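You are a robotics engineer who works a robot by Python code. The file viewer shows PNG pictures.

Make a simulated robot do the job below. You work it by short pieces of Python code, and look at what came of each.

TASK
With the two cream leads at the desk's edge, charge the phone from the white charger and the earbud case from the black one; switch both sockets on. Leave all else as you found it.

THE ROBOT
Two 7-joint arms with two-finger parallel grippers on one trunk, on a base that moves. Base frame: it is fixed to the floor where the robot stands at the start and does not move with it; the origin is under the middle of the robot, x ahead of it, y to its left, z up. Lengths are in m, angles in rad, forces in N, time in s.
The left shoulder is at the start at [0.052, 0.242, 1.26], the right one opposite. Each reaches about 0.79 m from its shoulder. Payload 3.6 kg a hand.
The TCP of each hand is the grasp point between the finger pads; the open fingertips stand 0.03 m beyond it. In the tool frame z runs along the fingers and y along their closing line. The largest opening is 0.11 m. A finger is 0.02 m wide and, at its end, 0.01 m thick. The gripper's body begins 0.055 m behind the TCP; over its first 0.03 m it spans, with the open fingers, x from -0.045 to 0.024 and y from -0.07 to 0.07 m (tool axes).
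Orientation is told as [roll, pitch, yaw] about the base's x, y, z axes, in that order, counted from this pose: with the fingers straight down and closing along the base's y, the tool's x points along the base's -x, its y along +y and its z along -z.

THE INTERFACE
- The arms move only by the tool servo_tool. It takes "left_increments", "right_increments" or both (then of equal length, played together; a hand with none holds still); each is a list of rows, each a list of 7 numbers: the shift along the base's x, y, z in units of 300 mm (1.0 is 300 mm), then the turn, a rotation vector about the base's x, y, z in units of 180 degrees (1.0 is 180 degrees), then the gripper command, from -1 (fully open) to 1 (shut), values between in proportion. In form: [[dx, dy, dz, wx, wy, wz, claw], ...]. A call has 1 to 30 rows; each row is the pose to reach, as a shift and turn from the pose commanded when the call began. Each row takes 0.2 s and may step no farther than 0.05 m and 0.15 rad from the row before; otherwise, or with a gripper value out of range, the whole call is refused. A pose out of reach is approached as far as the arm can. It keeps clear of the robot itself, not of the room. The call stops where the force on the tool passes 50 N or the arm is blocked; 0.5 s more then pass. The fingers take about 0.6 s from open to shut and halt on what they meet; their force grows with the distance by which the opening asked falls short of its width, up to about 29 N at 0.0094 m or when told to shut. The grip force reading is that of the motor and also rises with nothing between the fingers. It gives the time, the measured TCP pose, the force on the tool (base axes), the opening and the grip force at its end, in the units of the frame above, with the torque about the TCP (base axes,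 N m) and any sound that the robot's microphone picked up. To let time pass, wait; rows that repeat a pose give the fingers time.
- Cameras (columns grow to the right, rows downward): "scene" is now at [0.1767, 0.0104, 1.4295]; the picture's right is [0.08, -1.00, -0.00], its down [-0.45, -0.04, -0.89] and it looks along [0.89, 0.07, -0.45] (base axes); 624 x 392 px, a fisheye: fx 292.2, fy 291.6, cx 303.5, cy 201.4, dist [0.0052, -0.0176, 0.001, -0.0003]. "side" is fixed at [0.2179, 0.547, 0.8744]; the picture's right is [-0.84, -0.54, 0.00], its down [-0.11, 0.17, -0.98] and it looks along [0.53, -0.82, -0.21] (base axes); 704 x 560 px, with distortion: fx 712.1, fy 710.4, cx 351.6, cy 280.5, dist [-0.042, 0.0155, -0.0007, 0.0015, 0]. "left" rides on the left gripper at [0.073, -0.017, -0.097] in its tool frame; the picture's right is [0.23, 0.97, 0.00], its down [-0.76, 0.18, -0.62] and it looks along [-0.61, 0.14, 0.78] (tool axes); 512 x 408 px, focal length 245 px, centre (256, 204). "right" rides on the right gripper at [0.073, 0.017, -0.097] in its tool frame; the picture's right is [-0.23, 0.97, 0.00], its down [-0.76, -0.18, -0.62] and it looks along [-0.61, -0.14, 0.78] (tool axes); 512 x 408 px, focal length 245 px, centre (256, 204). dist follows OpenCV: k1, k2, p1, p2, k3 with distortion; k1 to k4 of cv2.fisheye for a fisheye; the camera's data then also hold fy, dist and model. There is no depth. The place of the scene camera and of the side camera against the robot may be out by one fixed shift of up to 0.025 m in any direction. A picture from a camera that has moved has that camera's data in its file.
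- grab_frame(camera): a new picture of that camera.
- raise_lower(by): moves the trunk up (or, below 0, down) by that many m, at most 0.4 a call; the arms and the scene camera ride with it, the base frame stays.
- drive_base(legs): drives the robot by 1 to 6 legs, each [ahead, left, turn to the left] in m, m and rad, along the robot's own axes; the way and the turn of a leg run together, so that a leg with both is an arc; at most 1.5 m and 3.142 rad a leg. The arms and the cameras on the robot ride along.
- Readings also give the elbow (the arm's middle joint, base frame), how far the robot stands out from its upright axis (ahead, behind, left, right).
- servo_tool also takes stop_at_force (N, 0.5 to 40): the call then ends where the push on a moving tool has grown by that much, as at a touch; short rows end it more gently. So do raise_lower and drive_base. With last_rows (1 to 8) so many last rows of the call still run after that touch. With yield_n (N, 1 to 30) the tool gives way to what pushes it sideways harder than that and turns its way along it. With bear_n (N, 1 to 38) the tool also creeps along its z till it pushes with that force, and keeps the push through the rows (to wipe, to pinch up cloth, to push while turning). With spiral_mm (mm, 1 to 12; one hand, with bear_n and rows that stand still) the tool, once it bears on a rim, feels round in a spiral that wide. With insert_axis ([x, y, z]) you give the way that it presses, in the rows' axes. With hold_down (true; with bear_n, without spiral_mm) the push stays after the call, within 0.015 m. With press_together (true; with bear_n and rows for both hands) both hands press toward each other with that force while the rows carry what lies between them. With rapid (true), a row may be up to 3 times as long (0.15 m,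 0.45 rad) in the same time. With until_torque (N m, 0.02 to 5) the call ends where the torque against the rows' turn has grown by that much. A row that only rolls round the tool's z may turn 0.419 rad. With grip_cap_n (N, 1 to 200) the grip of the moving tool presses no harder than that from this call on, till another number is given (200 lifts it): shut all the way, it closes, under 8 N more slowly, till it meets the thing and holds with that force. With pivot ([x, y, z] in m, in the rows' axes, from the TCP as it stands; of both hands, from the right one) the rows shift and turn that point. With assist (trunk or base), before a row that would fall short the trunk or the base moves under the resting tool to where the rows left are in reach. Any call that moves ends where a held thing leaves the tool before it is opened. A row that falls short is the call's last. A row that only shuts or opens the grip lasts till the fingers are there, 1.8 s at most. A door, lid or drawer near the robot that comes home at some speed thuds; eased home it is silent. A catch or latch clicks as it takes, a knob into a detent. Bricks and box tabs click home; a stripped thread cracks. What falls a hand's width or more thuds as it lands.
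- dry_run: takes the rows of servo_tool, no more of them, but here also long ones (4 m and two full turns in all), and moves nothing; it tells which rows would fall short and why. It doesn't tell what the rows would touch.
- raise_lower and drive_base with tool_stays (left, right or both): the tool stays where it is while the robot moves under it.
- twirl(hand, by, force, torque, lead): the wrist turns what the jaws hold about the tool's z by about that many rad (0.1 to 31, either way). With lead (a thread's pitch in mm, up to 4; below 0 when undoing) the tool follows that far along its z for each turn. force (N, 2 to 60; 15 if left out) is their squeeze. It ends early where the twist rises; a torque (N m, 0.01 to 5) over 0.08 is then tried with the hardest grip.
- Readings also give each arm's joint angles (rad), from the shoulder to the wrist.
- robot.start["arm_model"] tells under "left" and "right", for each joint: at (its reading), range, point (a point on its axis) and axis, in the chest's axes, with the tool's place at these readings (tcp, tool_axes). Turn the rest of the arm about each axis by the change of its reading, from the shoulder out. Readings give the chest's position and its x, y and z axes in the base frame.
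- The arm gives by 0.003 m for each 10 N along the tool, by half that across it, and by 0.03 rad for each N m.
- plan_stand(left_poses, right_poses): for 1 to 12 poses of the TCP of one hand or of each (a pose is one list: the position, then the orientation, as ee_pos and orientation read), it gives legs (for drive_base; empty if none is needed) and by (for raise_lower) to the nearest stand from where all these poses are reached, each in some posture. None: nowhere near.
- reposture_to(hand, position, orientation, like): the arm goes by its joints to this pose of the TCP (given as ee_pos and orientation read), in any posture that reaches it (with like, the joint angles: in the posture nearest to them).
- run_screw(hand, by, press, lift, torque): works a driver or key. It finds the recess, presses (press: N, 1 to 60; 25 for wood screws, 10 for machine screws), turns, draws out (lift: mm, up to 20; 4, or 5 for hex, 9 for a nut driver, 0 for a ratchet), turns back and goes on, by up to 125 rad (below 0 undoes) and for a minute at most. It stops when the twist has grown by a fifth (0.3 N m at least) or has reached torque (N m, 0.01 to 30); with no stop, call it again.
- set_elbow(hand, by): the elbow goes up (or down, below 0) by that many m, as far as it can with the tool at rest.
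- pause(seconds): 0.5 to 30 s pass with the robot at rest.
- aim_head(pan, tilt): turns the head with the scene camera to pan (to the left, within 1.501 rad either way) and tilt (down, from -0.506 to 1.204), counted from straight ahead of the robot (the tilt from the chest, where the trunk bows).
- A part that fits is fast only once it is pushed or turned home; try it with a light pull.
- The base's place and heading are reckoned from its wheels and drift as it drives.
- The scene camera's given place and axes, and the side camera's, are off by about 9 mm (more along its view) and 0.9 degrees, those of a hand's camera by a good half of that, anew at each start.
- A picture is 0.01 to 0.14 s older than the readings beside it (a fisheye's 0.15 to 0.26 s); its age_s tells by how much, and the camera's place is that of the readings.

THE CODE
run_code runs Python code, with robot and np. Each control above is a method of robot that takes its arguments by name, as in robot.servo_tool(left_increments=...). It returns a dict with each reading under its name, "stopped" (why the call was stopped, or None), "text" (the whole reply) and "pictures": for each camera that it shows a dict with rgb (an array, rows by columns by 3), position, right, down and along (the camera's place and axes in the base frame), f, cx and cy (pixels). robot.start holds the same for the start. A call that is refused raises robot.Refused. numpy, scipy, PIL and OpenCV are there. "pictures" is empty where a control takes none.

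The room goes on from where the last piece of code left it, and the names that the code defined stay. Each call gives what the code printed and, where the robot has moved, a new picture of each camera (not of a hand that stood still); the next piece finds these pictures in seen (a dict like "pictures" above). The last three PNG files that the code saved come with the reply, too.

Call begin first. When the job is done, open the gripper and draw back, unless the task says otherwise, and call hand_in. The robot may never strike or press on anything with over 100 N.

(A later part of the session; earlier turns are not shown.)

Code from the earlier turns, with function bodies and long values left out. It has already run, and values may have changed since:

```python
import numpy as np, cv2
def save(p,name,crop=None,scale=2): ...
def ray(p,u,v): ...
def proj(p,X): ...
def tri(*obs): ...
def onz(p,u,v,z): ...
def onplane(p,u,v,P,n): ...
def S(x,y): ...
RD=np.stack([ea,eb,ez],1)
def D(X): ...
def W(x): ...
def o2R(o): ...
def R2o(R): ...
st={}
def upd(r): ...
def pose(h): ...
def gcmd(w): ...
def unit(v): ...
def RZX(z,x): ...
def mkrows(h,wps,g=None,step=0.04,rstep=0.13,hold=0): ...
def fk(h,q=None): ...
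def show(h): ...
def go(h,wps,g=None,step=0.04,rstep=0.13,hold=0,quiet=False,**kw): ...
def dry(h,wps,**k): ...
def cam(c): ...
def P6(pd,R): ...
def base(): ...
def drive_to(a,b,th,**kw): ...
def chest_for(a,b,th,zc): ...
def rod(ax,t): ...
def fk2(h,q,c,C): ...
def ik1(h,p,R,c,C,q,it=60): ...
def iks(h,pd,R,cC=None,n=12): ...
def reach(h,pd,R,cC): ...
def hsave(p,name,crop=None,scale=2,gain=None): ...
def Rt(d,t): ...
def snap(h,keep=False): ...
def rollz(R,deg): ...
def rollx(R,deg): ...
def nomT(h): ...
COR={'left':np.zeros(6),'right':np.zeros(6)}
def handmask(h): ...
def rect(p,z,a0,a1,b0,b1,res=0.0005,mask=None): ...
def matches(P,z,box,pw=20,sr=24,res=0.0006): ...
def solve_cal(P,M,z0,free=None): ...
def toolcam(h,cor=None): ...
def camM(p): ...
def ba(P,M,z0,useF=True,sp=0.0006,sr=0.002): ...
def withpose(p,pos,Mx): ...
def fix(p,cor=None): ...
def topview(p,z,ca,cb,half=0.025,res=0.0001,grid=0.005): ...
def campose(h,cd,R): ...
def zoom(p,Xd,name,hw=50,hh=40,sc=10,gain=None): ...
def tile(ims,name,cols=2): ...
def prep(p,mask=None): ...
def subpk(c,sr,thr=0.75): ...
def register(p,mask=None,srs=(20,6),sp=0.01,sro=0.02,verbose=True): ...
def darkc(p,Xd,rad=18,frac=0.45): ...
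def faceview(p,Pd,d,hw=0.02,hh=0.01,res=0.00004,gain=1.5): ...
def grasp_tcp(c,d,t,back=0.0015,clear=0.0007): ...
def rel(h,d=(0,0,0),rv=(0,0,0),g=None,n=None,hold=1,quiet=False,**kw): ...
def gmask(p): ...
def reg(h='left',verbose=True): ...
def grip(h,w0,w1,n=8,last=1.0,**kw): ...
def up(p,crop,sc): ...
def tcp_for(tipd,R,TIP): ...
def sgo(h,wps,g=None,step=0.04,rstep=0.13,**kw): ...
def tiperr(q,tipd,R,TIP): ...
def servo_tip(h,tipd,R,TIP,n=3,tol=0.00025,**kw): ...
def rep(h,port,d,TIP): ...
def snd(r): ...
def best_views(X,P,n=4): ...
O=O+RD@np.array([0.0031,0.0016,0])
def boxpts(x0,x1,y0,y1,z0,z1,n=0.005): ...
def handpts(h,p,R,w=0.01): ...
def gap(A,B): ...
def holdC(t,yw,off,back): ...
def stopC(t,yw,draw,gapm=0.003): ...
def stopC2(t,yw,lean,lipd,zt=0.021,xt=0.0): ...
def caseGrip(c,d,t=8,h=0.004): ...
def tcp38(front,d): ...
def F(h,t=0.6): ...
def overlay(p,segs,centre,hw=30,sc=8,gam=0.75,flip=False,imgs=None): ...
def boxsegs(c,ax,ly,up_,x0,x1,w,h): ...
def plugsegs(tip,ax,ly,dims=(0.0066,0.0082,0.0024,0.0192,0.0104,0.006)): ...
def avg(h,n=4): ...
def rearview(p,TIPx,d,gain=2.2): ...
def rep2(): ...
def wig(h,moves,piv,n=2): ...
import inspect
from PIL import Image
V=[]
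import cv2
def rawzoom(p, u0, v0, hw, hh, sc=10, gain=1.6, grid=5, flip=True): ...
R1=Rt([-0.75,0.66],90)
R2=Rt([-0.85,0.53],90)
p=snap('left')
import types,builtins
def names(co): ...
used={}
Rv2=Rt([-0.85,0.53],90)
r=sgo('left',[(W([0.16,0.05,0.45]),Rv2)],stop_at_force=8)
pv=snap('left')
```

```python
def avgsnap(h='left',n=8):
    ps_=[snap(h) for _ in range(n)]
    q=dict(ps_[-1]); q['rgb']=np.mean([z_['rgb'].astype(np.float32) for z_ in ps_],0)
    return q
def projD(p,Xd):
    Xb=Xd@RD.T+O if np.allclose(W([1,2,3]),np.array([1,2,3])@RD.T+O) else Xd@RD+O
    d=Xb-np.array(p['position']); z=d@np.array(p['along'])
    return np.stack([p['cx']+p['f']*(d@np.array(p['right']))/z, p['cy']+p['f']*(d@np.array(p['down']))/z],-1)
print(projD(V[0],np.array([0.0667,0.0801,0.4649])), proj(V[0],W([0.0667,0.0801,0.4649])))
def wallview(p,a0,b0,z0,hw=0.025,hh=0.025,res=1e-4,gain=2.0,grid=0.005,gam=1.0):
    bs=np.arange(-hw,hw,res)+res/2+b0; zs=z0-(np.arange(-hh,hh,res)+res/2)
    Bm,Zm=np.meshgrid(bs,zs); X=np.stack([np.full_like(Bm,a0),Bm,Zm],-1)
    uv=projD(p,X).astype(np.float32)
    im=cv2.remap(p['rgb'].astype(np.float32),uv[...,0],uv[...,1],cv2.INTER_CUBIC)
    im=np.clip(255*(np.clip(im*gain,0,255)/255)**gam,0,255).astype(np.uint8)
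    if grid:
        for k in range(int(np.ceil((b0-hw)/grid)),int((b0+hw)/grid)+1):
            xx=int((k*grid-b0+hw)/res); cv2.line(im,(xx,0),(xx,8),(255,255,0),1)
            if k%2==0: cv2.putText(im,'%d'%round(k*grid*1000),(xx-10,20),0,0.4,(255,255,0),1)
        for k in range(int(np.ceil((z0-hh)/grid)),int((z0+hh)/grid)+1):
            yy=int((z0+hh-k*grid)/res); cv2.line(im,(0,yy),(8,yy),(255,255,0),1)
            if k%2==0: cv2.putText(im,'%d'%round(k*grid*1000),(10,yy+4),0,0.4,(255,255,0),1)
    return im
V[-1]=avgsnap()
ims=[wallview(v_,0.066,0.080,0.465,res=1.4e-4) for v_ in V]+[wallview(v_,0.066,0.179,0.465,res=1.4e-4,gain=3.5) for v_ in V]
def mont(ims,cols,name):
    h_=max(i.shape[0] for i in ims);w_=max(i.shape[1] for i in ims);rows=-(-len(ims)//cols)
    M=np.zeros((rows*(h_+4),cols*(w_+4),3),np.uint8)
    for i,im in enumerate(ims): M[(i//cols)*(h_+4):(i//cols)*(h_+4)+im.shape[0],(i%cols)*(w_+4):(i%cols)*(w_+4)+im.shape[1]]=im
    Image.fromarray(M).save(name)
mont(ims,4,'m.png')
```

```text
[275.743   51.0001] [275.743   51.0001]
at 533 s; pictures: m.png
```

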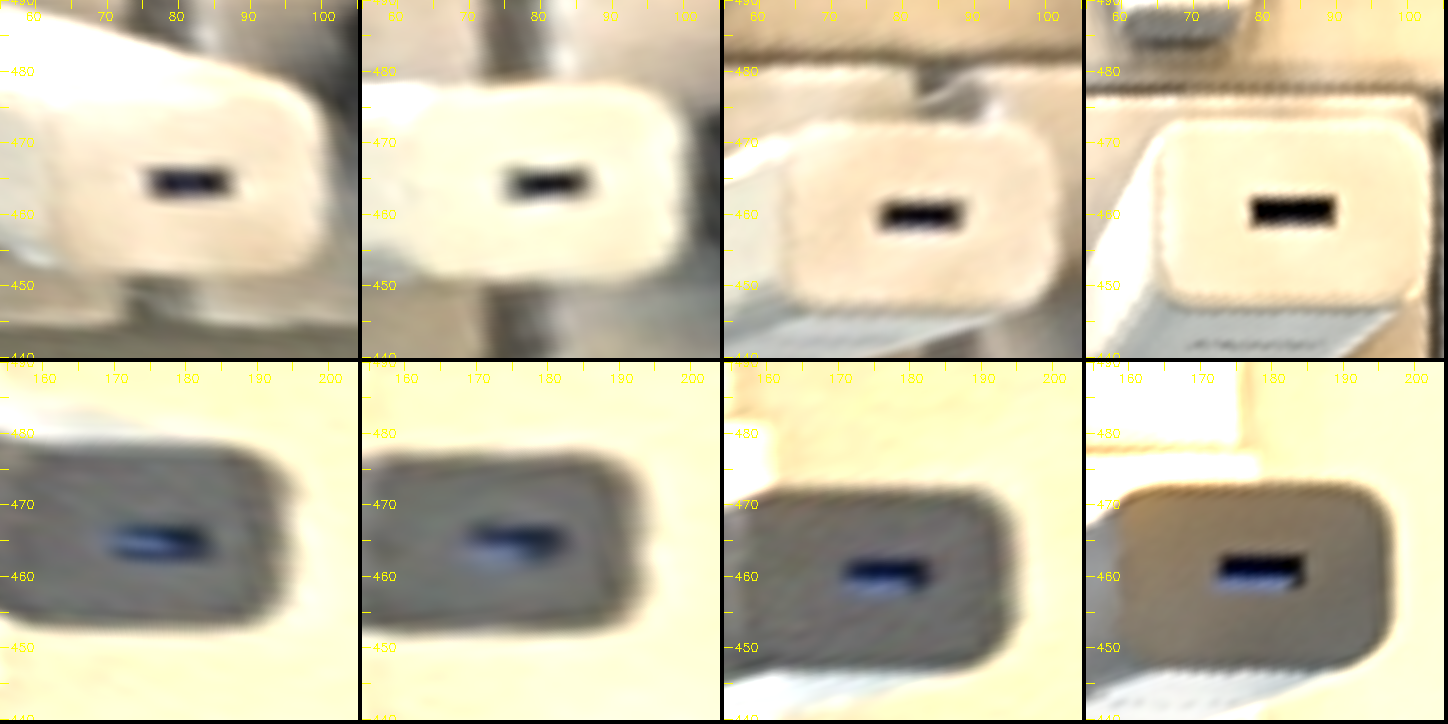

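```python
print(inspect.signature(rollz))
print(st["left joints allow a turn about the tool's z of"])
from scipy.spatial.transform import Rotation as Rot
def rz(R,ang): return R@Rot.from_rotvec([0,0,ang]).as_matrix()
Pv=W([0.16,0.05,0.41])
r=sgo('left',[(Pv,Rv2)])
V.append(avgsnap())
print(dry('left',[(Pv,rz(Rv2,-a_)) for a_ in (1.0,2.0,np.pi)])['text'])
```

```text
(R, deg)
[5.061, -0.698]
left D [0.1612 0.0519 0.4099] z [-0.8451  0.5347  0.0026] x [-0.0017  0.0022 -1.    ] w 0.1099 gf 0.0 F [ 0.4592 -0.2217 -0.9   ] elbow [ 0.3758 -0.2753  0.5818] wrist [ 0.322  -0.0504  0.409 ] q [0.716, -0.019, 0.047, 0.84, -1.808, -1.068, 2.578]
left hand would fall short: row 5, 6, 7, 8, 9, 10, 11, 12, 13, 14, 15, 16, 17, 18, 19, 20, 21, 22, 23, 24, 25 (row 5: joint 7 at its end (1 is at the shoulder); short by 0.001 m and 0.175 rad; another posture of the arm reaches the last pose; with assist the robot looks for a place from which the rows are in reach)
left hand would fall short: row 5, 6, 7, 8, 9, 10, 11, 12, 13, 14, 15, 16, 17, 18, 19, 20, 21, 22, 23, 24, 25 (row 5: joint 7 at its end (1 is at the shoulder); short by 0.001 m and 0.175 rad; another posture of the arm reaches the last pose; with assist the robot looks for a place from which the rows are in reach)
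at 534 s; pictures: scene, left, side
```

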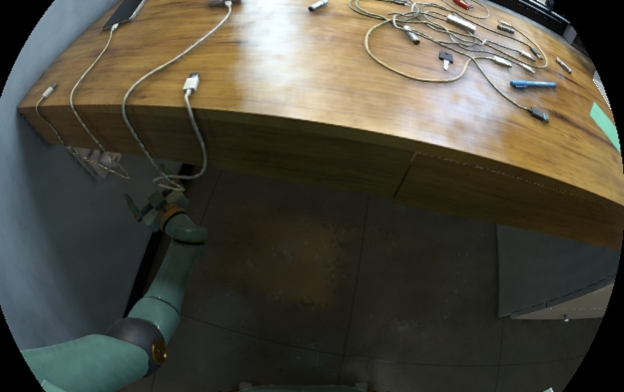

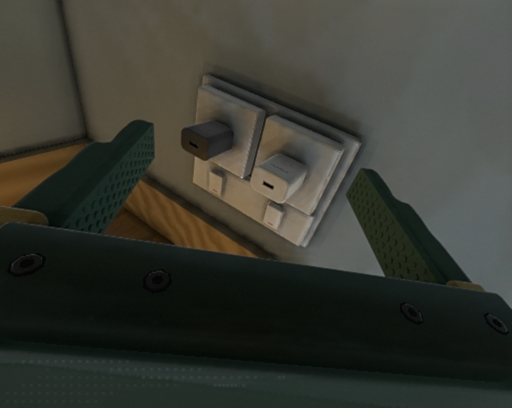

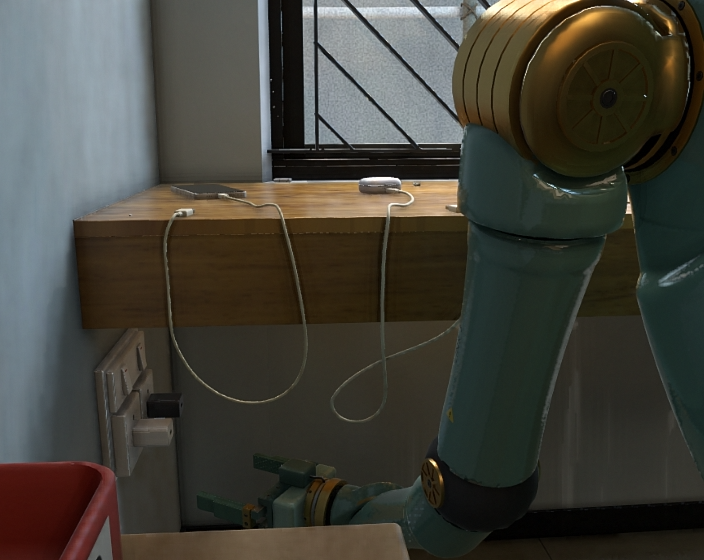

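```python
r=sgo('left',[(Pv,rz(Rv2,a_)) for a_ in (0.8,np.pi/2)])
V.append(avgsnap())
r=sgo('left',[(Pv,rz(Rv2,a_)) for a_ in (2.3,np.pi)])
V.append(avgsnap())
print([np.round(D(v_['position']),3) for v_ in V])
ims=[wallview(v_,0.060,0.0877,0.463,res=1.1e-4,gain=1.6) for v_ in V[-3:]]+[wallview(v_,0.060,0.1853,0.463,res=1.1e-4,gain=3) for v_ in V[-3:]]
mont(ims,3,'m.png')
```

```text
left D [0.1601 0.051  0.4084] z [-0.8487  0.5289  0.0032] x [-0.5289 -0.8487 -0.002 ] w 0.1099 gf 0.1 F [ 0.4025  0.6986 -0.1   ] elbow [ 0.3839 -0.2709  0.5846] wrist [ 0.3209 -0.0501  0.4088] q [0.723, -0.056, 0.14, 0.833, -1.929, -1.03, 1.03]
left D [0.1597 0.0501 0.4095] z [-0.848   0.5299 -0.0007] x [-0.0008 -0.      1.    ] w 0.1099 gf 0.0 F [0.3209 0.2588 1.1   ] elbow [ 0.3991 -0.2662  0.5858] wrist [ 0.322  -0.0508  0.4106] q [0.726, -0.115, 0.278, 0.853, -2.11, -0.958, -0.522]
[array([ 0.334, -0.214,  0.568]), array([ 0.333, -0.213,  0.466]), array([ 0.304, -0.129,  0.376]), array([0.251, 0.014, 0.376]), array([0.252, 0.015, 0.335]), array([ 0.203, -0.062,  0.39 ]), array([ 0.232, -0.015,  0.483])]
at 541 s; pictures: scene, left, side, m.png
```

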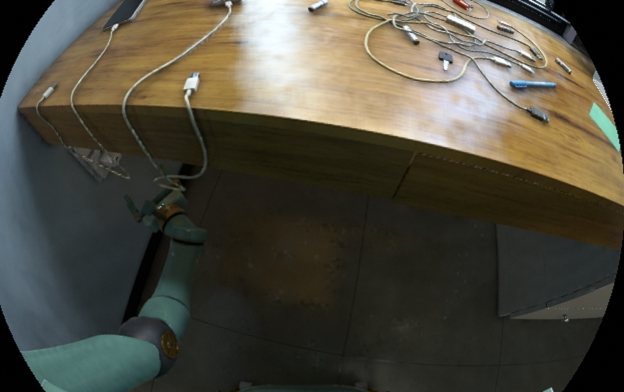

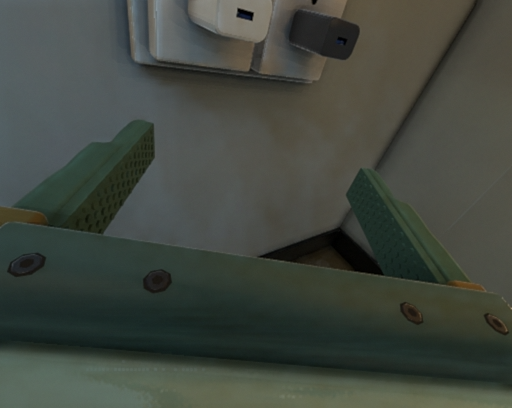

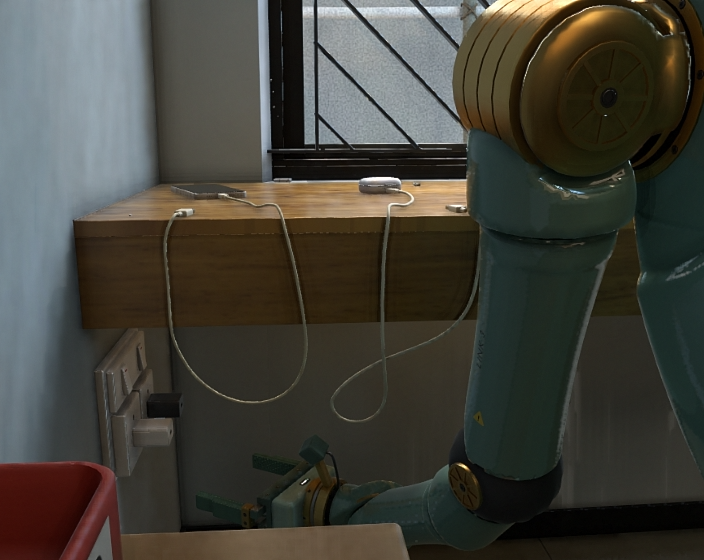

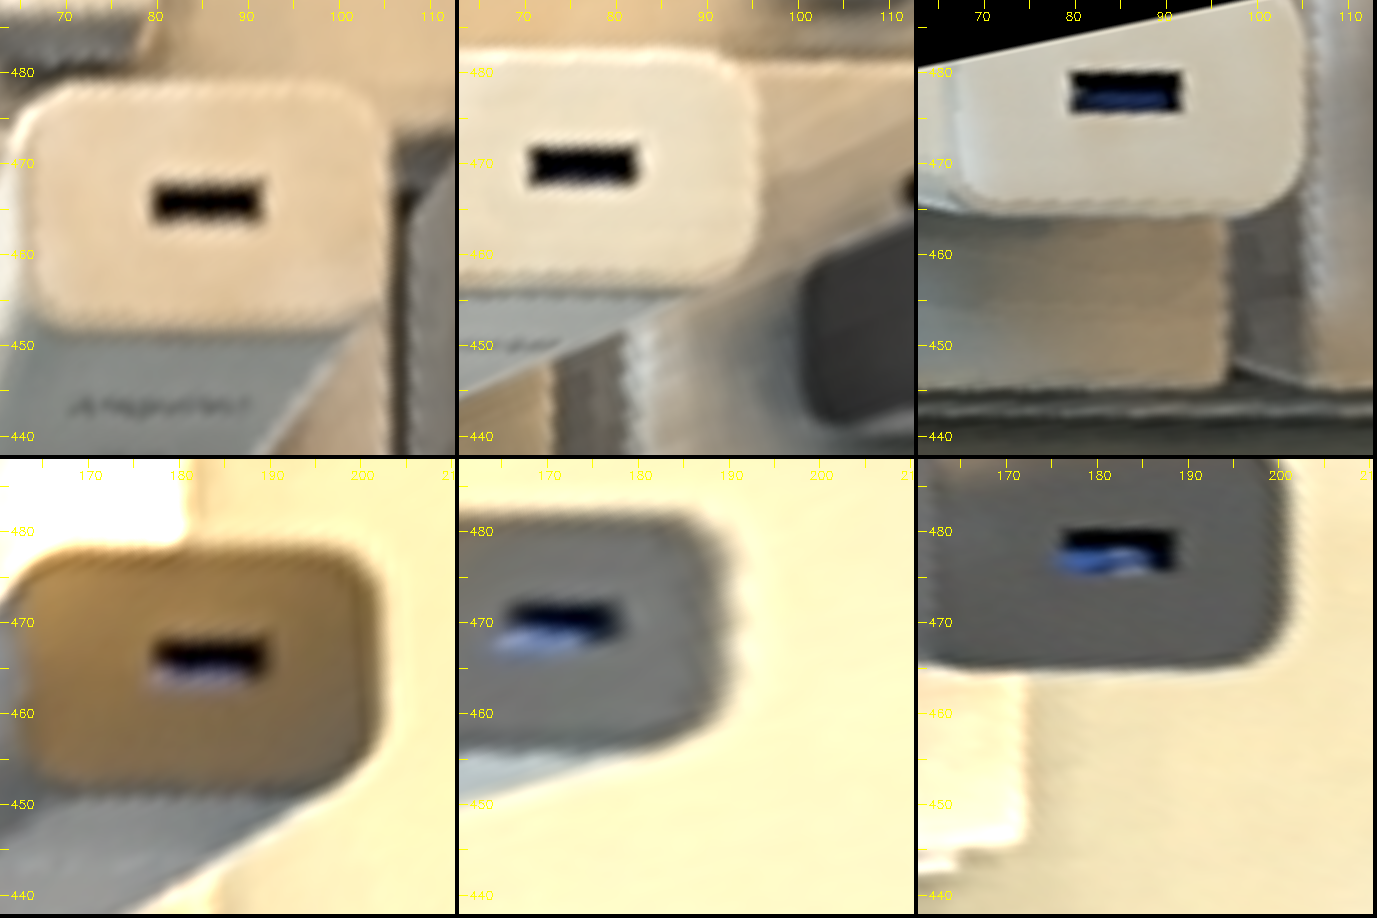

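```python
VF=[fix(v_) for v_ in V]
print(COR)
print([np.round(D(v_['position']),3) for v_ in VF])
ims=[wallview(v_,0.060,0.084,0.47,hw=0.026,hh=0.022,res=1.5e-4,gain=1.6) for v_ in VF]+[np.zeros((10,10,3),np.uint8)]+[wallview(v_,0.060,0.181,0.47,hw=0.026,hh=0.022,res=1.5e-4,gain=3) for v_ in VF]
mont(ims,4,'m.png')
```

```text
{'left': array([-0.0089,  0.0013,  0.0068,  0.0045, -0.0021,  0.0034]), 'right': array([ 0.0013, -0.0028,  0.0053, -0.0015,  0.0013, -0.0009])}
[array([ 0.327, -0.206,  0.574]), array([ 0.326, -0.206,  0.472]), array([ 0.299, -0.125,  0.386]), array([0.244, 0.016, 0.386]), array([0.246, 0.018, 0.345]), array([ 0.202, -0.05 ,  0.391]), array([ 0.226, -0.011,  0.473])]
at 541 s; pictures: m.png
```

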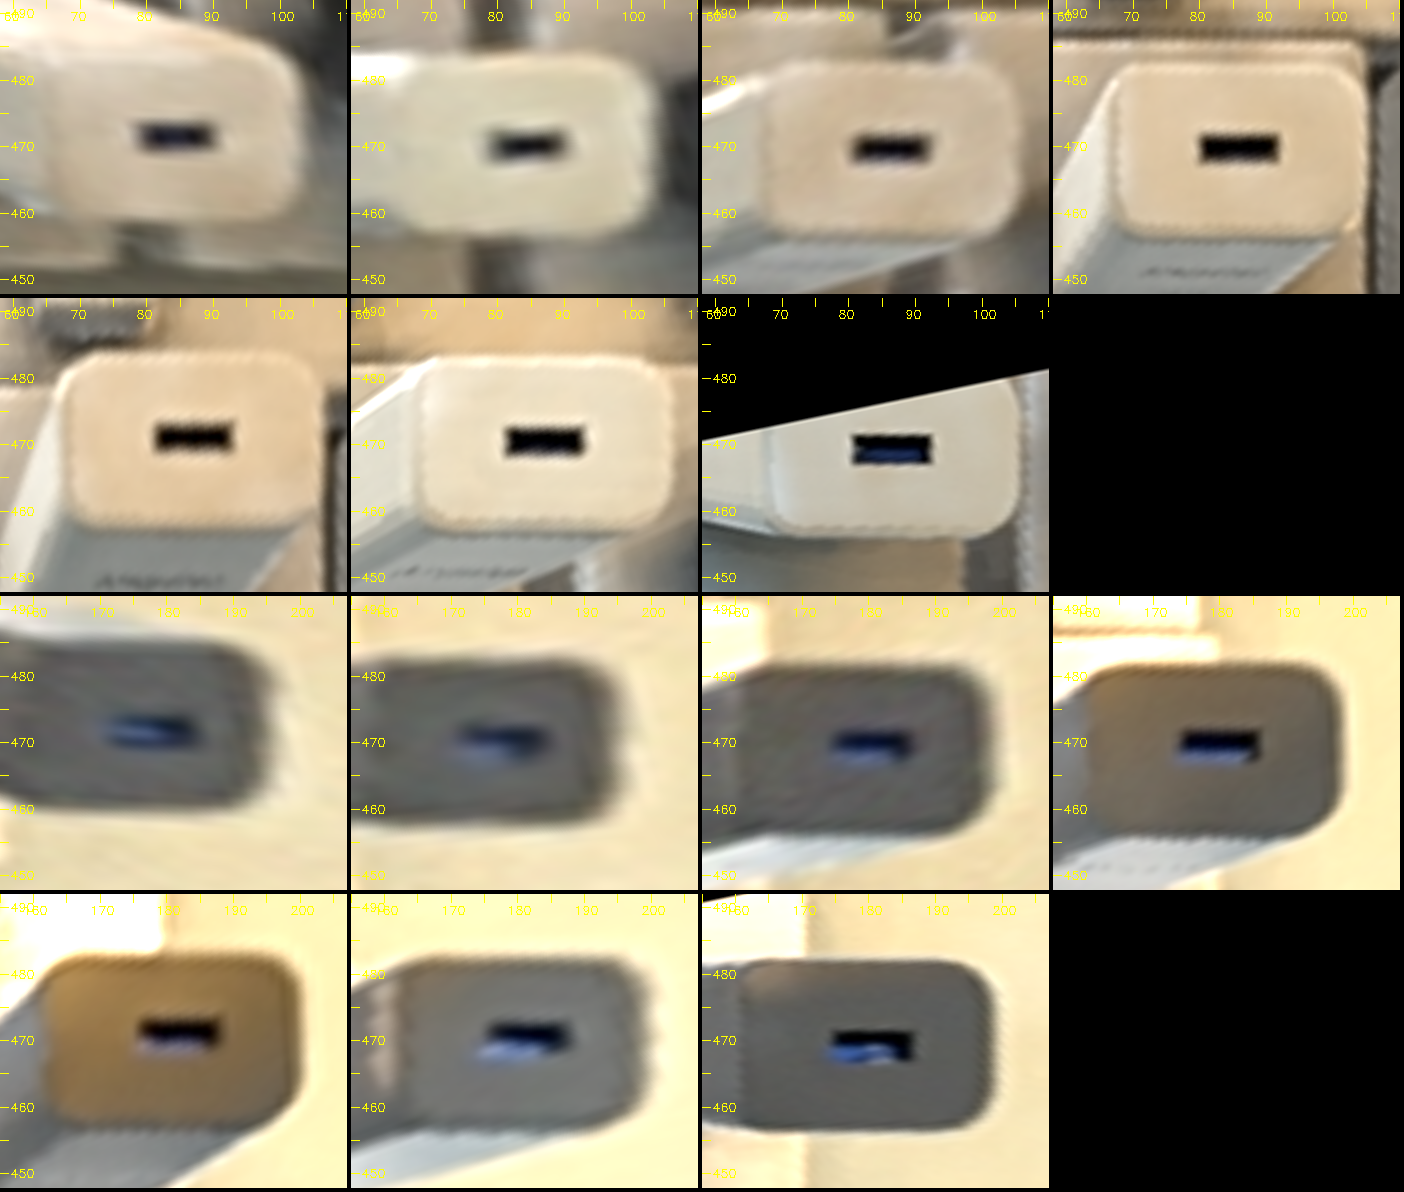

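```python
def dark_centre(p,a0,b0,z0,res=1e-4,hw=0.011,hh=0.007,dbg=False):
    bs=np.arange(-hw,hw,res)+res/2+b0; zs=z0-(np.arange(-hh,hh,res)+res/2)
    Bm,Zm=np.meshgrid(bs,zs); X=np.stack([np.full_like(Bm,a0),Bm,Zm],-1)
    uv=projD(p,X).astype(np.float32)
    im=cv2.remap(p['rgb'].astype(np.float32),uv[...,0],uv[...,1],cv2.INTER_CUBIC)
    g_=im[...,0]*0.7+im[...,1]*0.3
    bg=np.percentile(g_,70); lo=np.percentile(g_,3)
    w_=np.clip((bg-g_)/(bg-lo)-0.2,0,0.35)
    return np.array([a0,(w_*Bm).sum()/w_.sum(),(w_*Zm).sum()/w_.sum()])
def triD(obs):
    A=np.zeros((3,3));bb=np.zeros(3);L=[]
    for p_,X_ in obs:
        c_=D(p_['position']); d_=unit(X_-c_); w_=1/np.linalg.norm(X_-c_)**2; M=np.eye(3)-np.outer(d_,d_); A+=w_*M; bb+=w_*M@c_; L.append((c_,d_))
    X=np.linalg.solve(A,bb)
    return X,[np.round(1000*np.linalg.norm(np.cross(X-c_,d_)),2) for c_,d_ in L]
for nm,b0 in (('white',0.086),('black',0.180)):
    ob=[(v_,dark_centre(v_,0.060,b0,0.470)) for v_ in VF]
    print(nm,[np.round(o[1][1:]*1000,1) for o in ob]); print(triD(ob))
ims=[wallview(VF[i],0.005,0.133,0.50,hw=0.11,hh=0.08,res=3.3e-4,gain=1.6,grid=0.01) for i in (0,1,3,5)]
mont(ims,2,'m.png')
```

```text
white [array([ 84.5, 471.5]), array([ 84.4, 470.1]), array([ 86.4, 469.7]), array([ 85.9, 469.7]), array([ 87.1, 471.1]), array([ 87.1, 470.5]), array([ 84.6, 471.2])]
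(array([0.0592, 0.0864, 0.4707]), [np.float64(0.73), np.float64(0.96), np.float64(0.95), np.float64(0.52), np.float64(1.09), np.float64(1.04), np.float64(1.27)])
black [array([178.8, 471.7]), array([178.9, 470.4]), array([181.1, 470. ]), array([180.4, 470. ]), array([182.6, 471.3]), array([182.2, 470.8]), array([181.2, 469.7])]
(array([0.0602, 0.1809, 0.4702]), [np.float64(1.73), np.float64(1.37), np.float64(0.31), np.float64(0.54), np.float64(1.14), np.float64(0.55), np.float64(0.57)])
at 541 s; pictures: m.png
```

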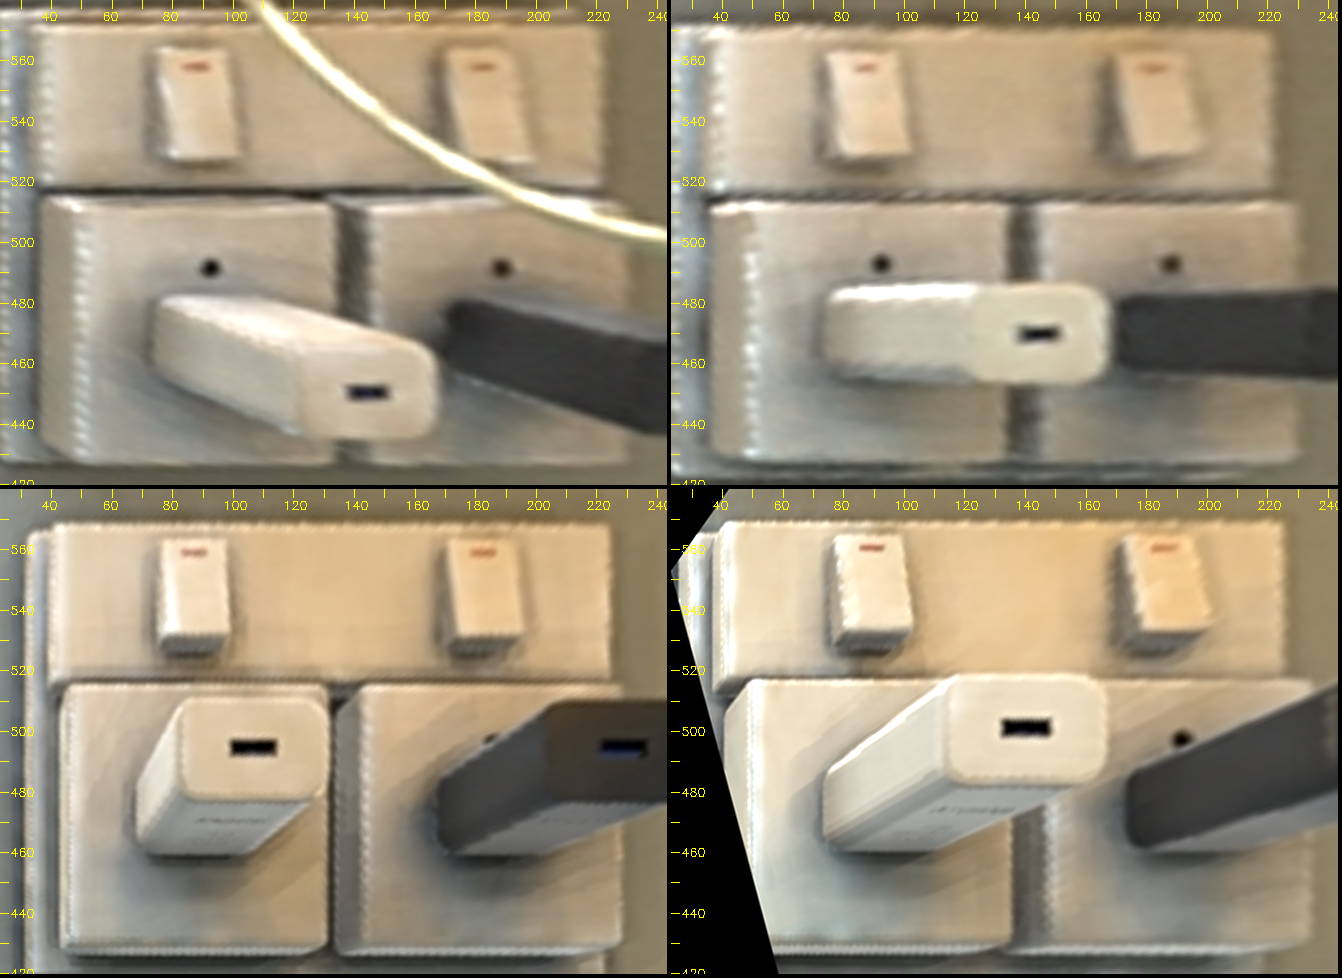

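```python
PWH=np.array([0.060,0.0865,0.470]); PBK=np.array([0.060,0.181,0.470])
sp=cam('side')
print(sp.keys())
for X_ in (PWH,PBK,[0.105,0.0355,0.764],[0.421,0.042,0.764],[-0.0136,0.009,0.76],[-0.0136,0.009,0.64]): print(X_,proj(sp,W(X_)))
Image.fromarray(rawzoom(sp,150,380,70,100,sc=5,gain=1.8,grid=10,flip=False)).save('d.png')
sd1=sp
```

```text
dict_keys(['position', 'right', 'down', 'along', 'f', 'cx', 'cy', 'fy', 'dist', 'model', 'age_s', 'rgb'])
[0.06   0.0865 0.47  ] [171.7411 443.7768]
[0.06  0.181 0.47 ] [182.6092 415.7703]
[0.105, 0.0355, 0.764] [189.7219 227.1442]
[0.421, 0.042, 0.764] [456.6698 223.5637]
[-0.0136, 0.009, 0.76] [ 79.7237 235.1248]
[-0.0136, 0.009, 0.64] [ 88.0002 337.9866]
at 541 s; pictures: d.png
```

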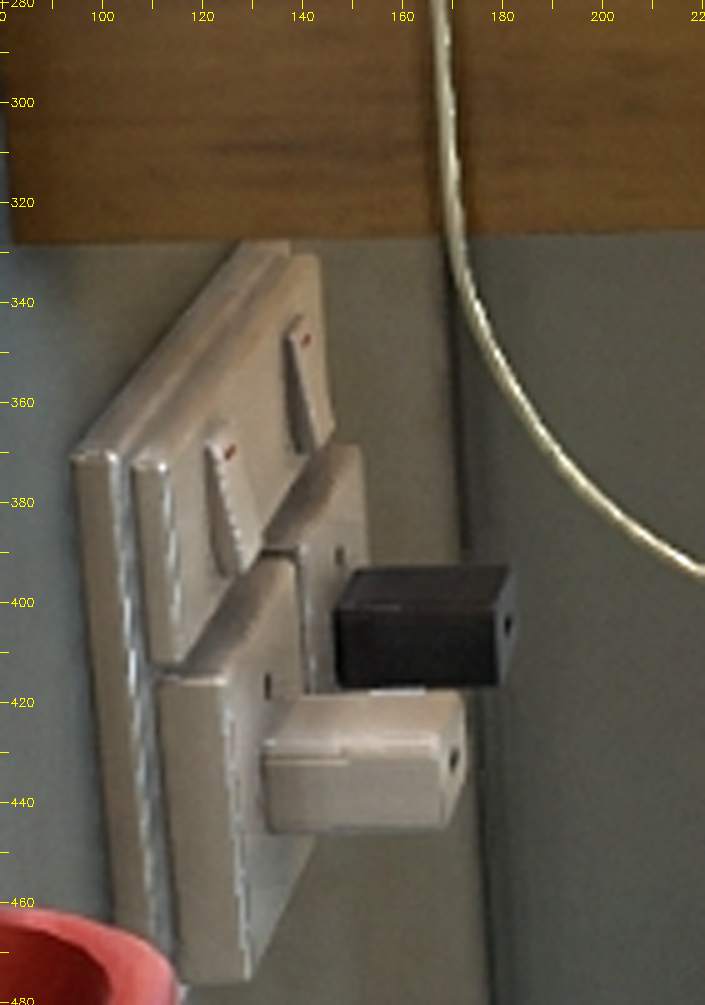

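```python
def segd(P0,P1):
    ts=np.linspace(0,1,40)[:,None]; Q=P0+(P1-P0)*ts
    db=np.maximum(0.009-Q[:,1],Q[:,1]-0.03).clip(0); dz=np.maximum(0.635-Q[:,2],Q[:,2]-0.76).clip(0)
    return np.min(np.hypot(db,dz))
def Rins(pitch_deg,camup=True):
    t_=np.radians(pitch_deg); z_=np.array([-np.cos(t_),0,-np.sin(t_)]); x_=np.array([-np.sin(t_),0,np.cos(t_)])*(1 if camup else -1)
    return RZX(z_,x_)
print(type(chest_for(0.6,-0.4,-1,0.89)), chest_for(0.6,-0.4,-1,0.89))
for stand in [(0.66,-0.36,-0.92),(0.62,-0.39,-1.2),(0.58,-0.38,-1.25),(0.62,-0.36,-1.25),(0.56,-0.36,-1.45)]:
    cC=chest_for(*stand,0.89)
    shD=D(cC[0]+cC[1]@np.array([0.0193,0.2416,0])) if np.shape(cC[1])==(3,3) else None
    print('stand',stand,'chest',np.round(D(cC[0]),3),'sh',np.round(shD,3))
    for Pp in (PWH,PBK):
      for pit,cu in ((8,True),(-8,False)):
        sol=iks('left',Pp+np.array([0.04,0,0]),Rins(pit,cu),cC,n=14)
        if not sol: print('  none'); continue
        best=max(sol,key=lambda z_:min(segd(shD,z_[1]),segd(z_[1],z_[2]))+0.02*min(z_[3],0.3))
        print('  ',Pp[1],pit,'q',np.round(best[0],2),'elb',np.round(best[1],3),'upper %.3f fore %.3f'%(segd(shD,best[1]),segd(best[1],best[2])))
```

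```text
<class 'tuple'> (array([ 0.2405, -0.1182,  0.89  ]), array([[ 0.4958,  0.8415,  0.2148],
       [-0.7721,  0.5403, -0.3346],
       [-0.3976,  0.    ,  0.9176]]))
stand (0.66, -0.36, -0.92) chest [ 0.659 -0.212  0.89 ] sh [ 0.418 -0.195  0.882]
   0.0865 8 q [ 0.35  0.2   0.17  1.41 -0.78 -1.61 -0.94] elb [ 0.35  -0.185  0.577] upper 0.196 fore 0.111
   0.0865 -8 q [ 0.49 -0.    0.48  1.14 -1.53 -1.41  2.43] elb [ 0.404 -0.145  0.574] upper 0.162 fore 0.129
   0.181 8 q [ 0.71  0.1   0.32  1.   -1.11 -1.44 -0.95] elb [ 0.378 -0.076  0.596] upper 0.094 fore 0.067
   0.181 -8 q [ 0.84  0.3  -0.25  0.58  1.23  1.85 -1.57] elb [ 0.333 -0.043  0.622] upper 0.054 fore 0.043
stand (0.62, -0.39, -1.2) chest [ 0.66  -0.248  0.89 ] sh [ 0.433 -0.165  0.882]
   0.0865 8 q [ 0.58 -0.19  1.13  1.48 -1.57 -0.89 -1.21] elb [ 0.483 -0.112  0.578] upper 0.129 fore 0.099
   0.0865 -8 q [ 0.35  0.07  0.66  1.22 -1.34 -1.46  2.43] elb [ 0.396 -0.15   0.572] upper 0.161 fore 0.131
   0.181 8 q [0.56 0.19 0.57 1.13 1.31 1.44 1.33] elb [ 0.381 -0.078  0.586] upper 0.098 fore 0.075
   0.181 -8 q [ 0.66  0.22  0.6   0.79  0.85  1.55 -1.51] elb [ 0.379 -0.048  0.597] upper 0.067 fore 0.064
stand (0.58, -0.38, -1.25) chest [ 0.627 -0.24   0.89 ] sh [ 0.404 -0.146  0.882]
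   0.0865 8 q [ 0.13  0.11  0.48  1.58 -0.73 -1.66 -0.9 ] elb [ 0.339 -0.186  0.579] upper 0.170 fore 0.110
   0.0865 -8 q [ 0.26  0.02  0.63  1.32 -1.26 -1.56  2.44] elb [ 0.376 -0.159  0.571] upper 0.160 fore 0.134
   0.181 8 q [ 0.37  0.37  0.22  1.26 -0.45 -1.88 -0.73] elb [ 0.296 -0.092  0.593] upper 0.107 fore 0.073
   0.181 -8 q [ 0.57  0.13  0.66  0.96 -1.38 -1.57  2.49] elb [ 0.373 -0.058  0.583] upper 0.079 fore 0.079
stand (0.62, -0.36, -1.25) chest [ 0.667 -0.22   0.89 ] sh [ 0.444 -0.126  0.882]
   0.0865 8 q [0.08 0.13 0.57 1.56 1.5  1.54 1.3 ] elb [ 0.367 -0.178  0.583] upper 0.154 fore 0.107
   0.0865 -8 q [ 0.23  0.05  0.71  1.31 -1.29 -1.45  2.44] elb [ 0.401 -0.147  0.573] upper 0.143 fore 0.130
   0.181 8 q [ 0.44  0.14  0.68  1.28 -1.   -1.39 -1.04] elb [ 0.394 -0.076  0.577] upper 0.093 fore 0.081
   0.181 -8 q [ 0.47  0.24  0.54  0.98 -1.16 -1.6   2.51] elb [ 0.373 -0.057  0.585] upper 0.076 fore 0.077
stand (0.56, -0.36, -1.45) chest [ 0.634 -0.232  0.89 ] sh [ 0.434 -0.095  0.882]
   0.0865 8 q [ 0.14 -0.13  0.96  1.65  1.42  1.29  1.34] elb [ 0.416 -0.161  0.577] upper 0.128 fore 0.108
   0.0865 -8 q [ 0.05  0.05  0.71  1.4  -1.01 -1.67  2.52] elb [ 0.361 -0.156  0.584] upper 0.127 fore 0.127
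   0.181 8 q [ 0.16  0.25  0.6   1.4  -0.58 -1.72 -0.83] elb [ 0.328 -0.091  0.588] upper 0.101 fore 0.077
   0.181 -8 q [ 0.23  0.3   0.52  1.13 -0.79 -1.83  2.59] elb [ 0.33  -0.066  0.588] upper 0.080 fore 0.078
at 541 s; pictures: none, as the robot has not moved
```

```python
Rup=rz(Rt([-0.6,0.8],90),np.pi)
r=sgo('left',[(W([0.19,-0.02,0.405]),rz(Rv2,np.pi)),(W([0.22,-0.13,0.41]),Rup),(W([0.20,-0.14,0.55]),Rup)])
r=robot.raise_lower(by=0.27); upd(r); print(r['stopped']); show('left'); show('right'); base()
r=robot.aim_head(pan=1.5,tilt=1.1); upd(r)
pv=cam('scene'); Image.fromarray(np.clip(pv['rgb']*1.6,0,255).astype(np.uint8)).resize((1248,784),Image.LANCZOS).save('s.png')
```

```text
left D [ 0.199  -0.1412  0.5507] z [-0.6005  0.7996  0.0003] x [0.0008 0.0002 1.    ] w 0.1099 gf 0.1 F [0.4202 0.0585 0.4   ] elbow [ 0.4428 -0.5421  0.6316] wrist [ 0.3135 -0.2927  0.5516] q [-0.199, -0.072, 0.253, 2.11, -2.185, -0.295, -0.675]
the arm was blocked (trunk on the other arm, left, 0.90 m up); the commanded pose is now the measured one
left D [ 0.1985 -0.1409  0.7059] z [-0.5964  0.8026  0.0164] x [ 0.0153 -0.009   0.9998] w 0.1099 gf 0.0 F [-0.1383  0.4805  0.3   ] elbow [ 0.4531 -0.5416  0.7437] wrist [ 0.3128 -0.2933  0.7043] q [-0.18, -0.108, 0.283, 2.039, -1.908, -0.164, -1.115]
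right D [0.9006 0.1452 1.2046] z [-0.1831  0.9259 -0.3305] x [ 0.0668 -0.3236 -0.9438] w 0.0 gf 22.6 F [ 0.2783 -0.461   0.    ] elbow [ 1.1223 -0.1342  1.0707] wrist [ 0.9358 -0.0314  1.2679] q [2.061, 1.185, -0.918, 1.965, -2.543, 1.655, -2.936]
base D [ 0.6657 -0.502 ] head [-0.2091  0.9779] th -0.713 out [0.618, 0.308, 0.453, 0.596] chest [ 0.6436 -0.3939  1.0372]
at 548 s; hardest press of base, trunk or arm so far: 71 N; pictures: scene, right, left, side, s.png
```

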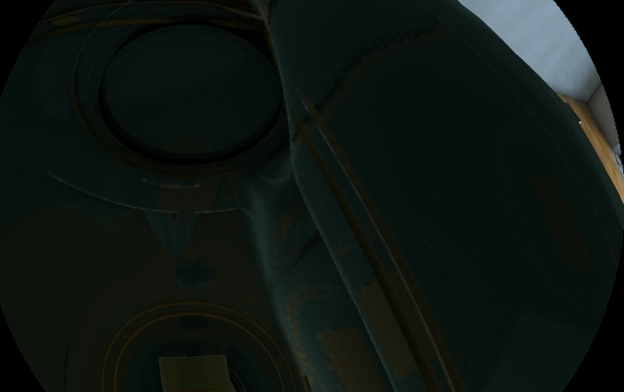

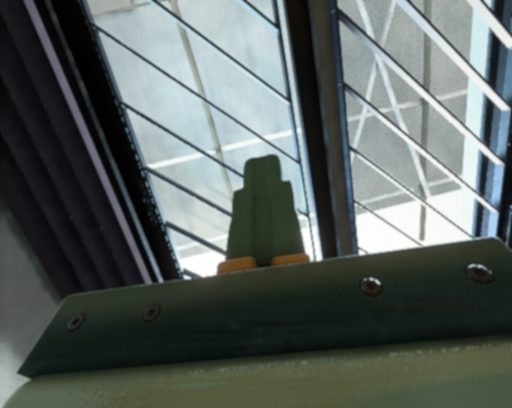

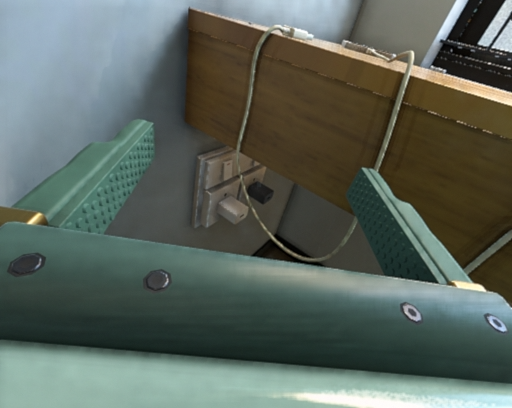

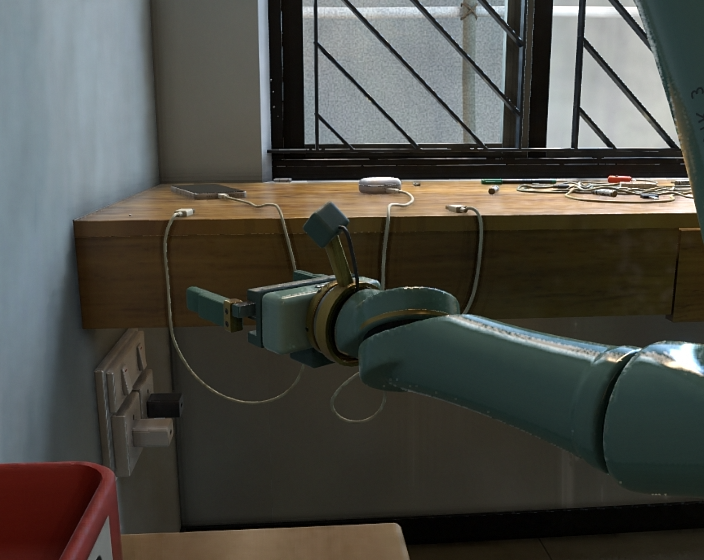

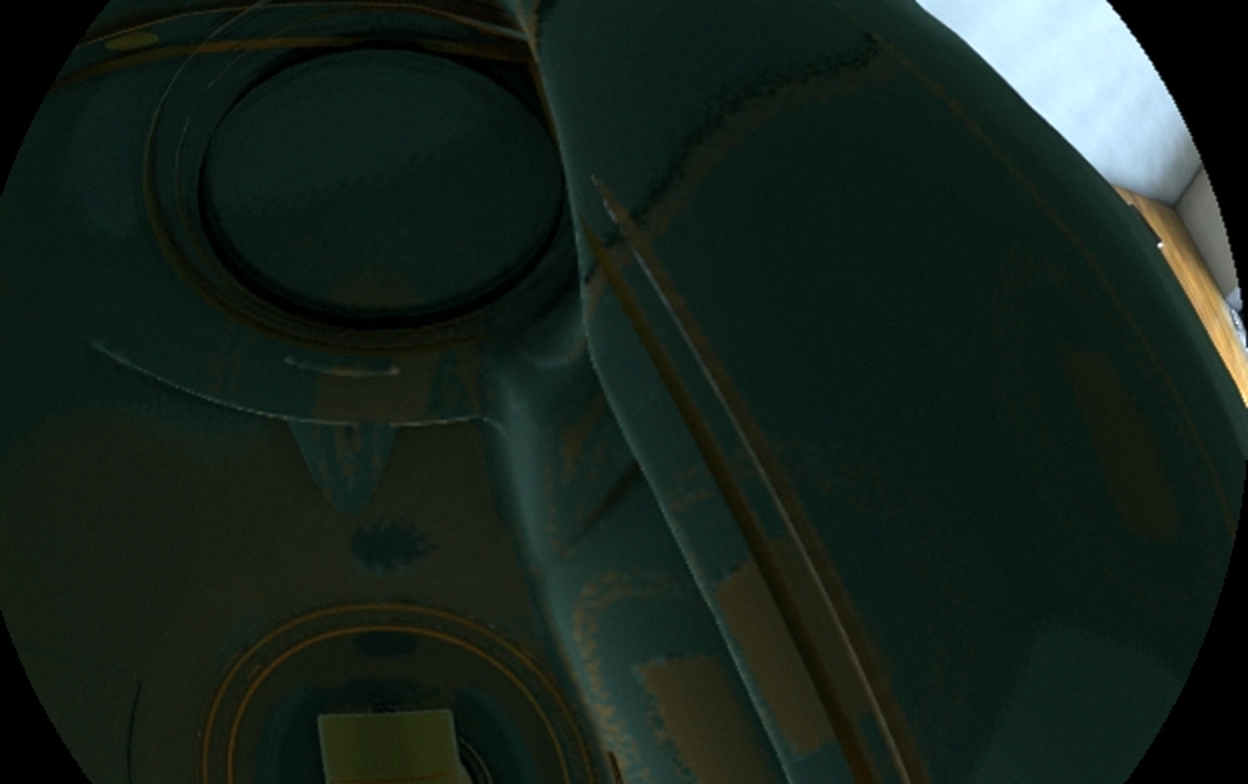

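```python
r=robot.aim_head(pan=0.6,tilt=0.8); upd(r)
r=robot.set_elbow(hand='left',by=0.05); upd(r); print(r['stopped']); show('left'); print(r['text'][-400:])
```

```text
None
left D [ 0.1994 -0.1405  0.705 ] z [-0.598   0.8013  0.0178] x [ 0.011  -0.014   0.9998] w 0.1099 gf 0.1 F [-0.4007 -0.1986 -0.4   ] elbow [ 0.2576 -0.5621  0.7904] wrist [ 0.3146 -0.2925  0.7026] q [-0.19, 0.607, -0.25, 2.032, -1.089, -1.073, -0.998]
r arm leant on something, up to 45 N
trunk travel left (down, up): [-0.151, 0.612]
robot x, y, heading: [0.0466, 0.048, -0.713]
stands out: [0.617, 0.308, 0.488, 0.597]
chest position: [0.1291, -0.0248, 1.0373]
chest axes: [[0.7191, -0.6212, -0.3115], [0.6538, 0.7567, 0.0002], [0.2356, -0.2038, 0.9502]]
head pan, tilt: [0.599, 0.799]
hardest press of base, trunk or arm so far: 71 N
stops so far: 1
at 551 s; hardest press of base, trunk or arm so far: 71 N; pictures: scene, left, side
```

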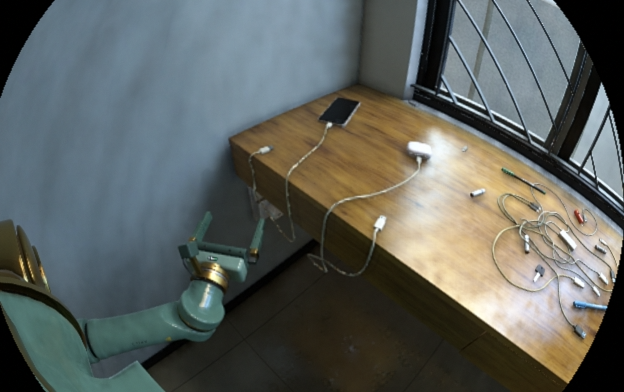

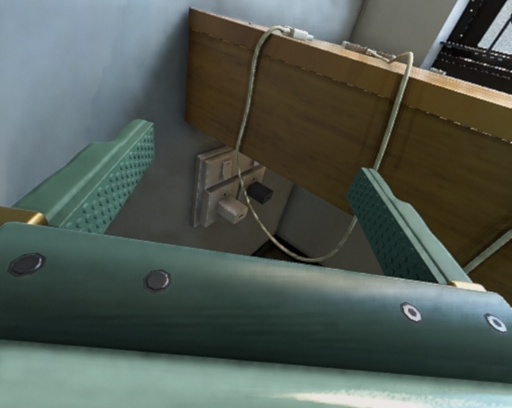

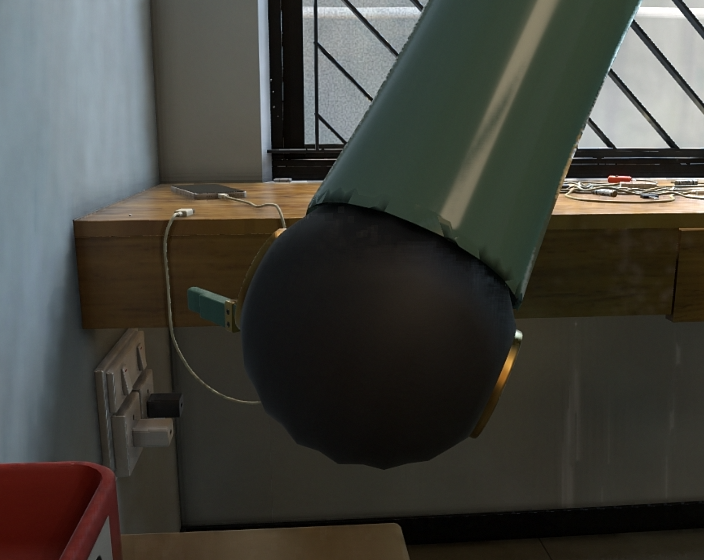

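```python
print(r['text'])
r=robot.pause(seconds=0.5); upd(r); print('-----'); print(r['text'])
```

```text
clock: 550.9
left_ee_pos: [0.6367, 0.0407, 0.705]
left_orientation: [-3.115, 1.553, -0.256]
left_wrist_force: [0.2, 0.4, -0.4]
left_wrist_torque: [0.0, 0.03, -0.02]
left_width: 0.1099
left_finger_force: 0.1
left_joint angles: [-0.19, 0.607, -0.25, 2.032, -1.089, -1.073, -0.998]
left_elbow: [0.3361, 0.342, 0.7904]
right_ee_pos: [0.2482, -0.6084, 1.2061]
right_orientation: [-0.004, -1.239, -0.724]
right_wrist_force: [0.0, -0.3, 0.4]
right_wrist_torque: [0.0, -0.04, -0.03]
right_width: 0.0
right_finger_force: 22.8
right_joint angles: [2.059, 1.187, -0.916, 1.967, -2.543, 1.653, -2.934]
right_elbow: [-0.0975, -0.5199, 1.0717]
the left upper arm leant on something, up to 45 N
trunk travel left (down, up): [-0.151, 0.612]
robot x, y, heading: [0.0466, 0.048, -0.713]
stands out: [0.617, 0.308, 0.488, 0.597]
chest position: [0.1291, -0.0248, 1.0373]
chest axes: [[0.7191, -0.6212, -0.3115], [0.6538, 0.7567, 0.0002], [0.2356, -0.2038, 0.9502]]
head pan, tilt: [0.599, 0.799]
hardest press of base, trunk or arm so far: 71 N
stops so far: 1
-----
clock: 551.4
left_ee_pos: [0.6368, 0.0406, 0.7051]
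left_orientation: [-3.117, 1.553, -0.257]
left_wrist_force: [-0.2, -0.7, 0.0]
left_mean force: [-0.2, 0.19, -0.06]
left_wrist_torque: [0.01, 0.0, 0.0]
left_width: 0.1099
left_finger_force: 0.2
left_joint angles: [-0.19, 0.606, -0.248, 2.033, -1.089, -1.072, -1.0]
left_elbow: [0.3375, 0.3446, 0.7888]
right_ee_pos: [0.2483, -0.6083, 1.2062]
right_orientation: [-0.003, -1.239, -0.722]
right_wrist_force: [0.5, 0.0, 0.9]
right_mean force: [-0.07, -0.03, 0.05]
right_wrist_torque: [-0.02, 0.01, 0.02]
right_width: 0.0
right_finger_force: 22.4
right_joint angles: [2.059, 1.187, -0.916, 1.967, -2.543, 1.653, -2.934]
right_elbow: [-0.0975, -0.5199, 1.0717]
trunk travel left (down, up): [-0.151, 0.612]
robot x, y, heading: [0.0467, 0.048, -0.713]
stands out: [0.617, 0.308, 0.488, 0.596]
chest position: [0.1293, -0.0247, 1.0373]
chest axes: [[0.719, -0.6212, -0.3116], [0.6538, 0.7567, 0.0], [0.2357, -0.2037, 0.9502]]
head pan, tilt: [0.599, 0.799]
hardest press of base, trunk or arm so far: 71 N
stops so far: 1
at 551 s; hardest press of base, trunk or arm so far: 71 N; pictures: scene, side
```

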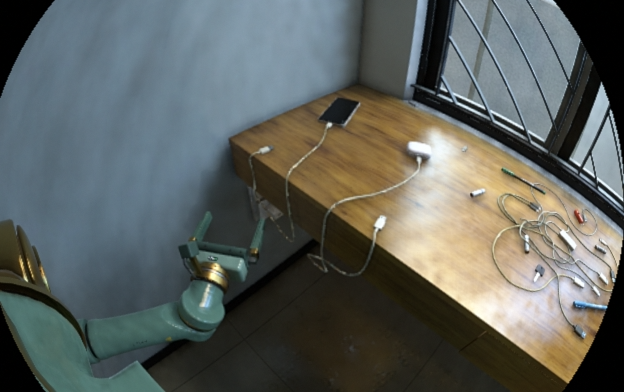

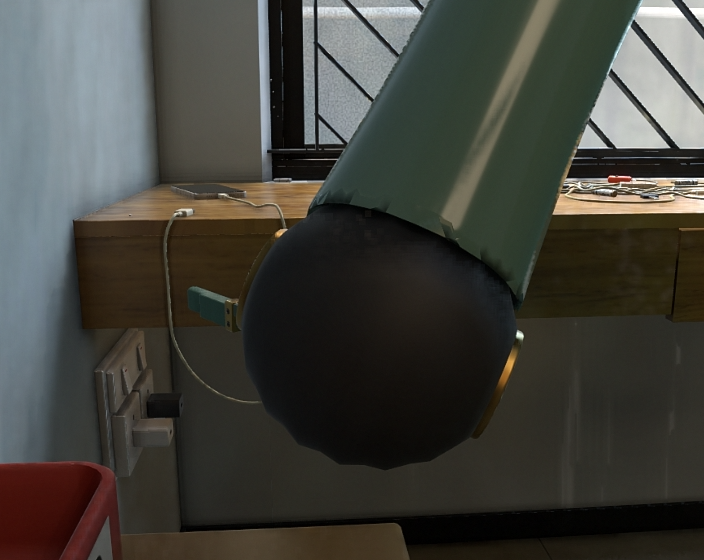

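```python
_upd0=upd
def upd(r):
    for k_ in r:
        if isinstance(k_,str) and any(w_ in k_ for w_ in ('leant','blocked','bump','touch','rub')): print('!!',k_,r[k_])
    return _upd0(r)
dA=unit(np.array([0.14,0.99,0]))
def Rup_(d,tilt): return rz(Rt(d[:2],tilt),np.pi)
wp=[(W([0.19,-0.09,0.78]),Rup_([-0.4,0.9],85)),(W([0.13,-0.03,0.83]),Rup_([-0.1,1],80))]
r=sgo('left',wp[:1]); r=sgo('left',wp[1:])
VA=[fix(avgsnap(n=4))]
Image.fromarray(VA[-1]['rgb'].astype(np.uint8)).resize((1024,816),Image.LANCZOS).save('l.png')
```

```text
left D [ 0.1922 -0.0908  0.7806] z [-0.4074  0.9093 -0.0847] x [-0.0324  0.0782  0.9964] w 0.1099 gf 0.0 F [ 0.4982 -0.5018  1.2   ] elbow [ 0.1803 -0.5349  0.8446] wrist [ 0.27   -0.2638  0.7968] q [-0.129, 0.901, -0.157, 2.238, -0.592, -0.937, -1.302]
left D [ 0.1282 -0.0312  0.8303] z [-0.0989  0.9789 -0.1788] x [-0.023   0.1773  0.9839] w 0.1099 gf 0.0 F [ 0.3209  0.2588 -0.1   ] elbow [ 0.1103 -0.4939  0.944 ] wrist [ 0.1474 -0.2159  0.8641] q [-0.045, 1.307, -0.028, 2.011, -0.464, -0.386, -1.243]
at 554 s; hardest press of base, trunk or arm so far: 71 N; pictures: scene, left, side, l.png
```

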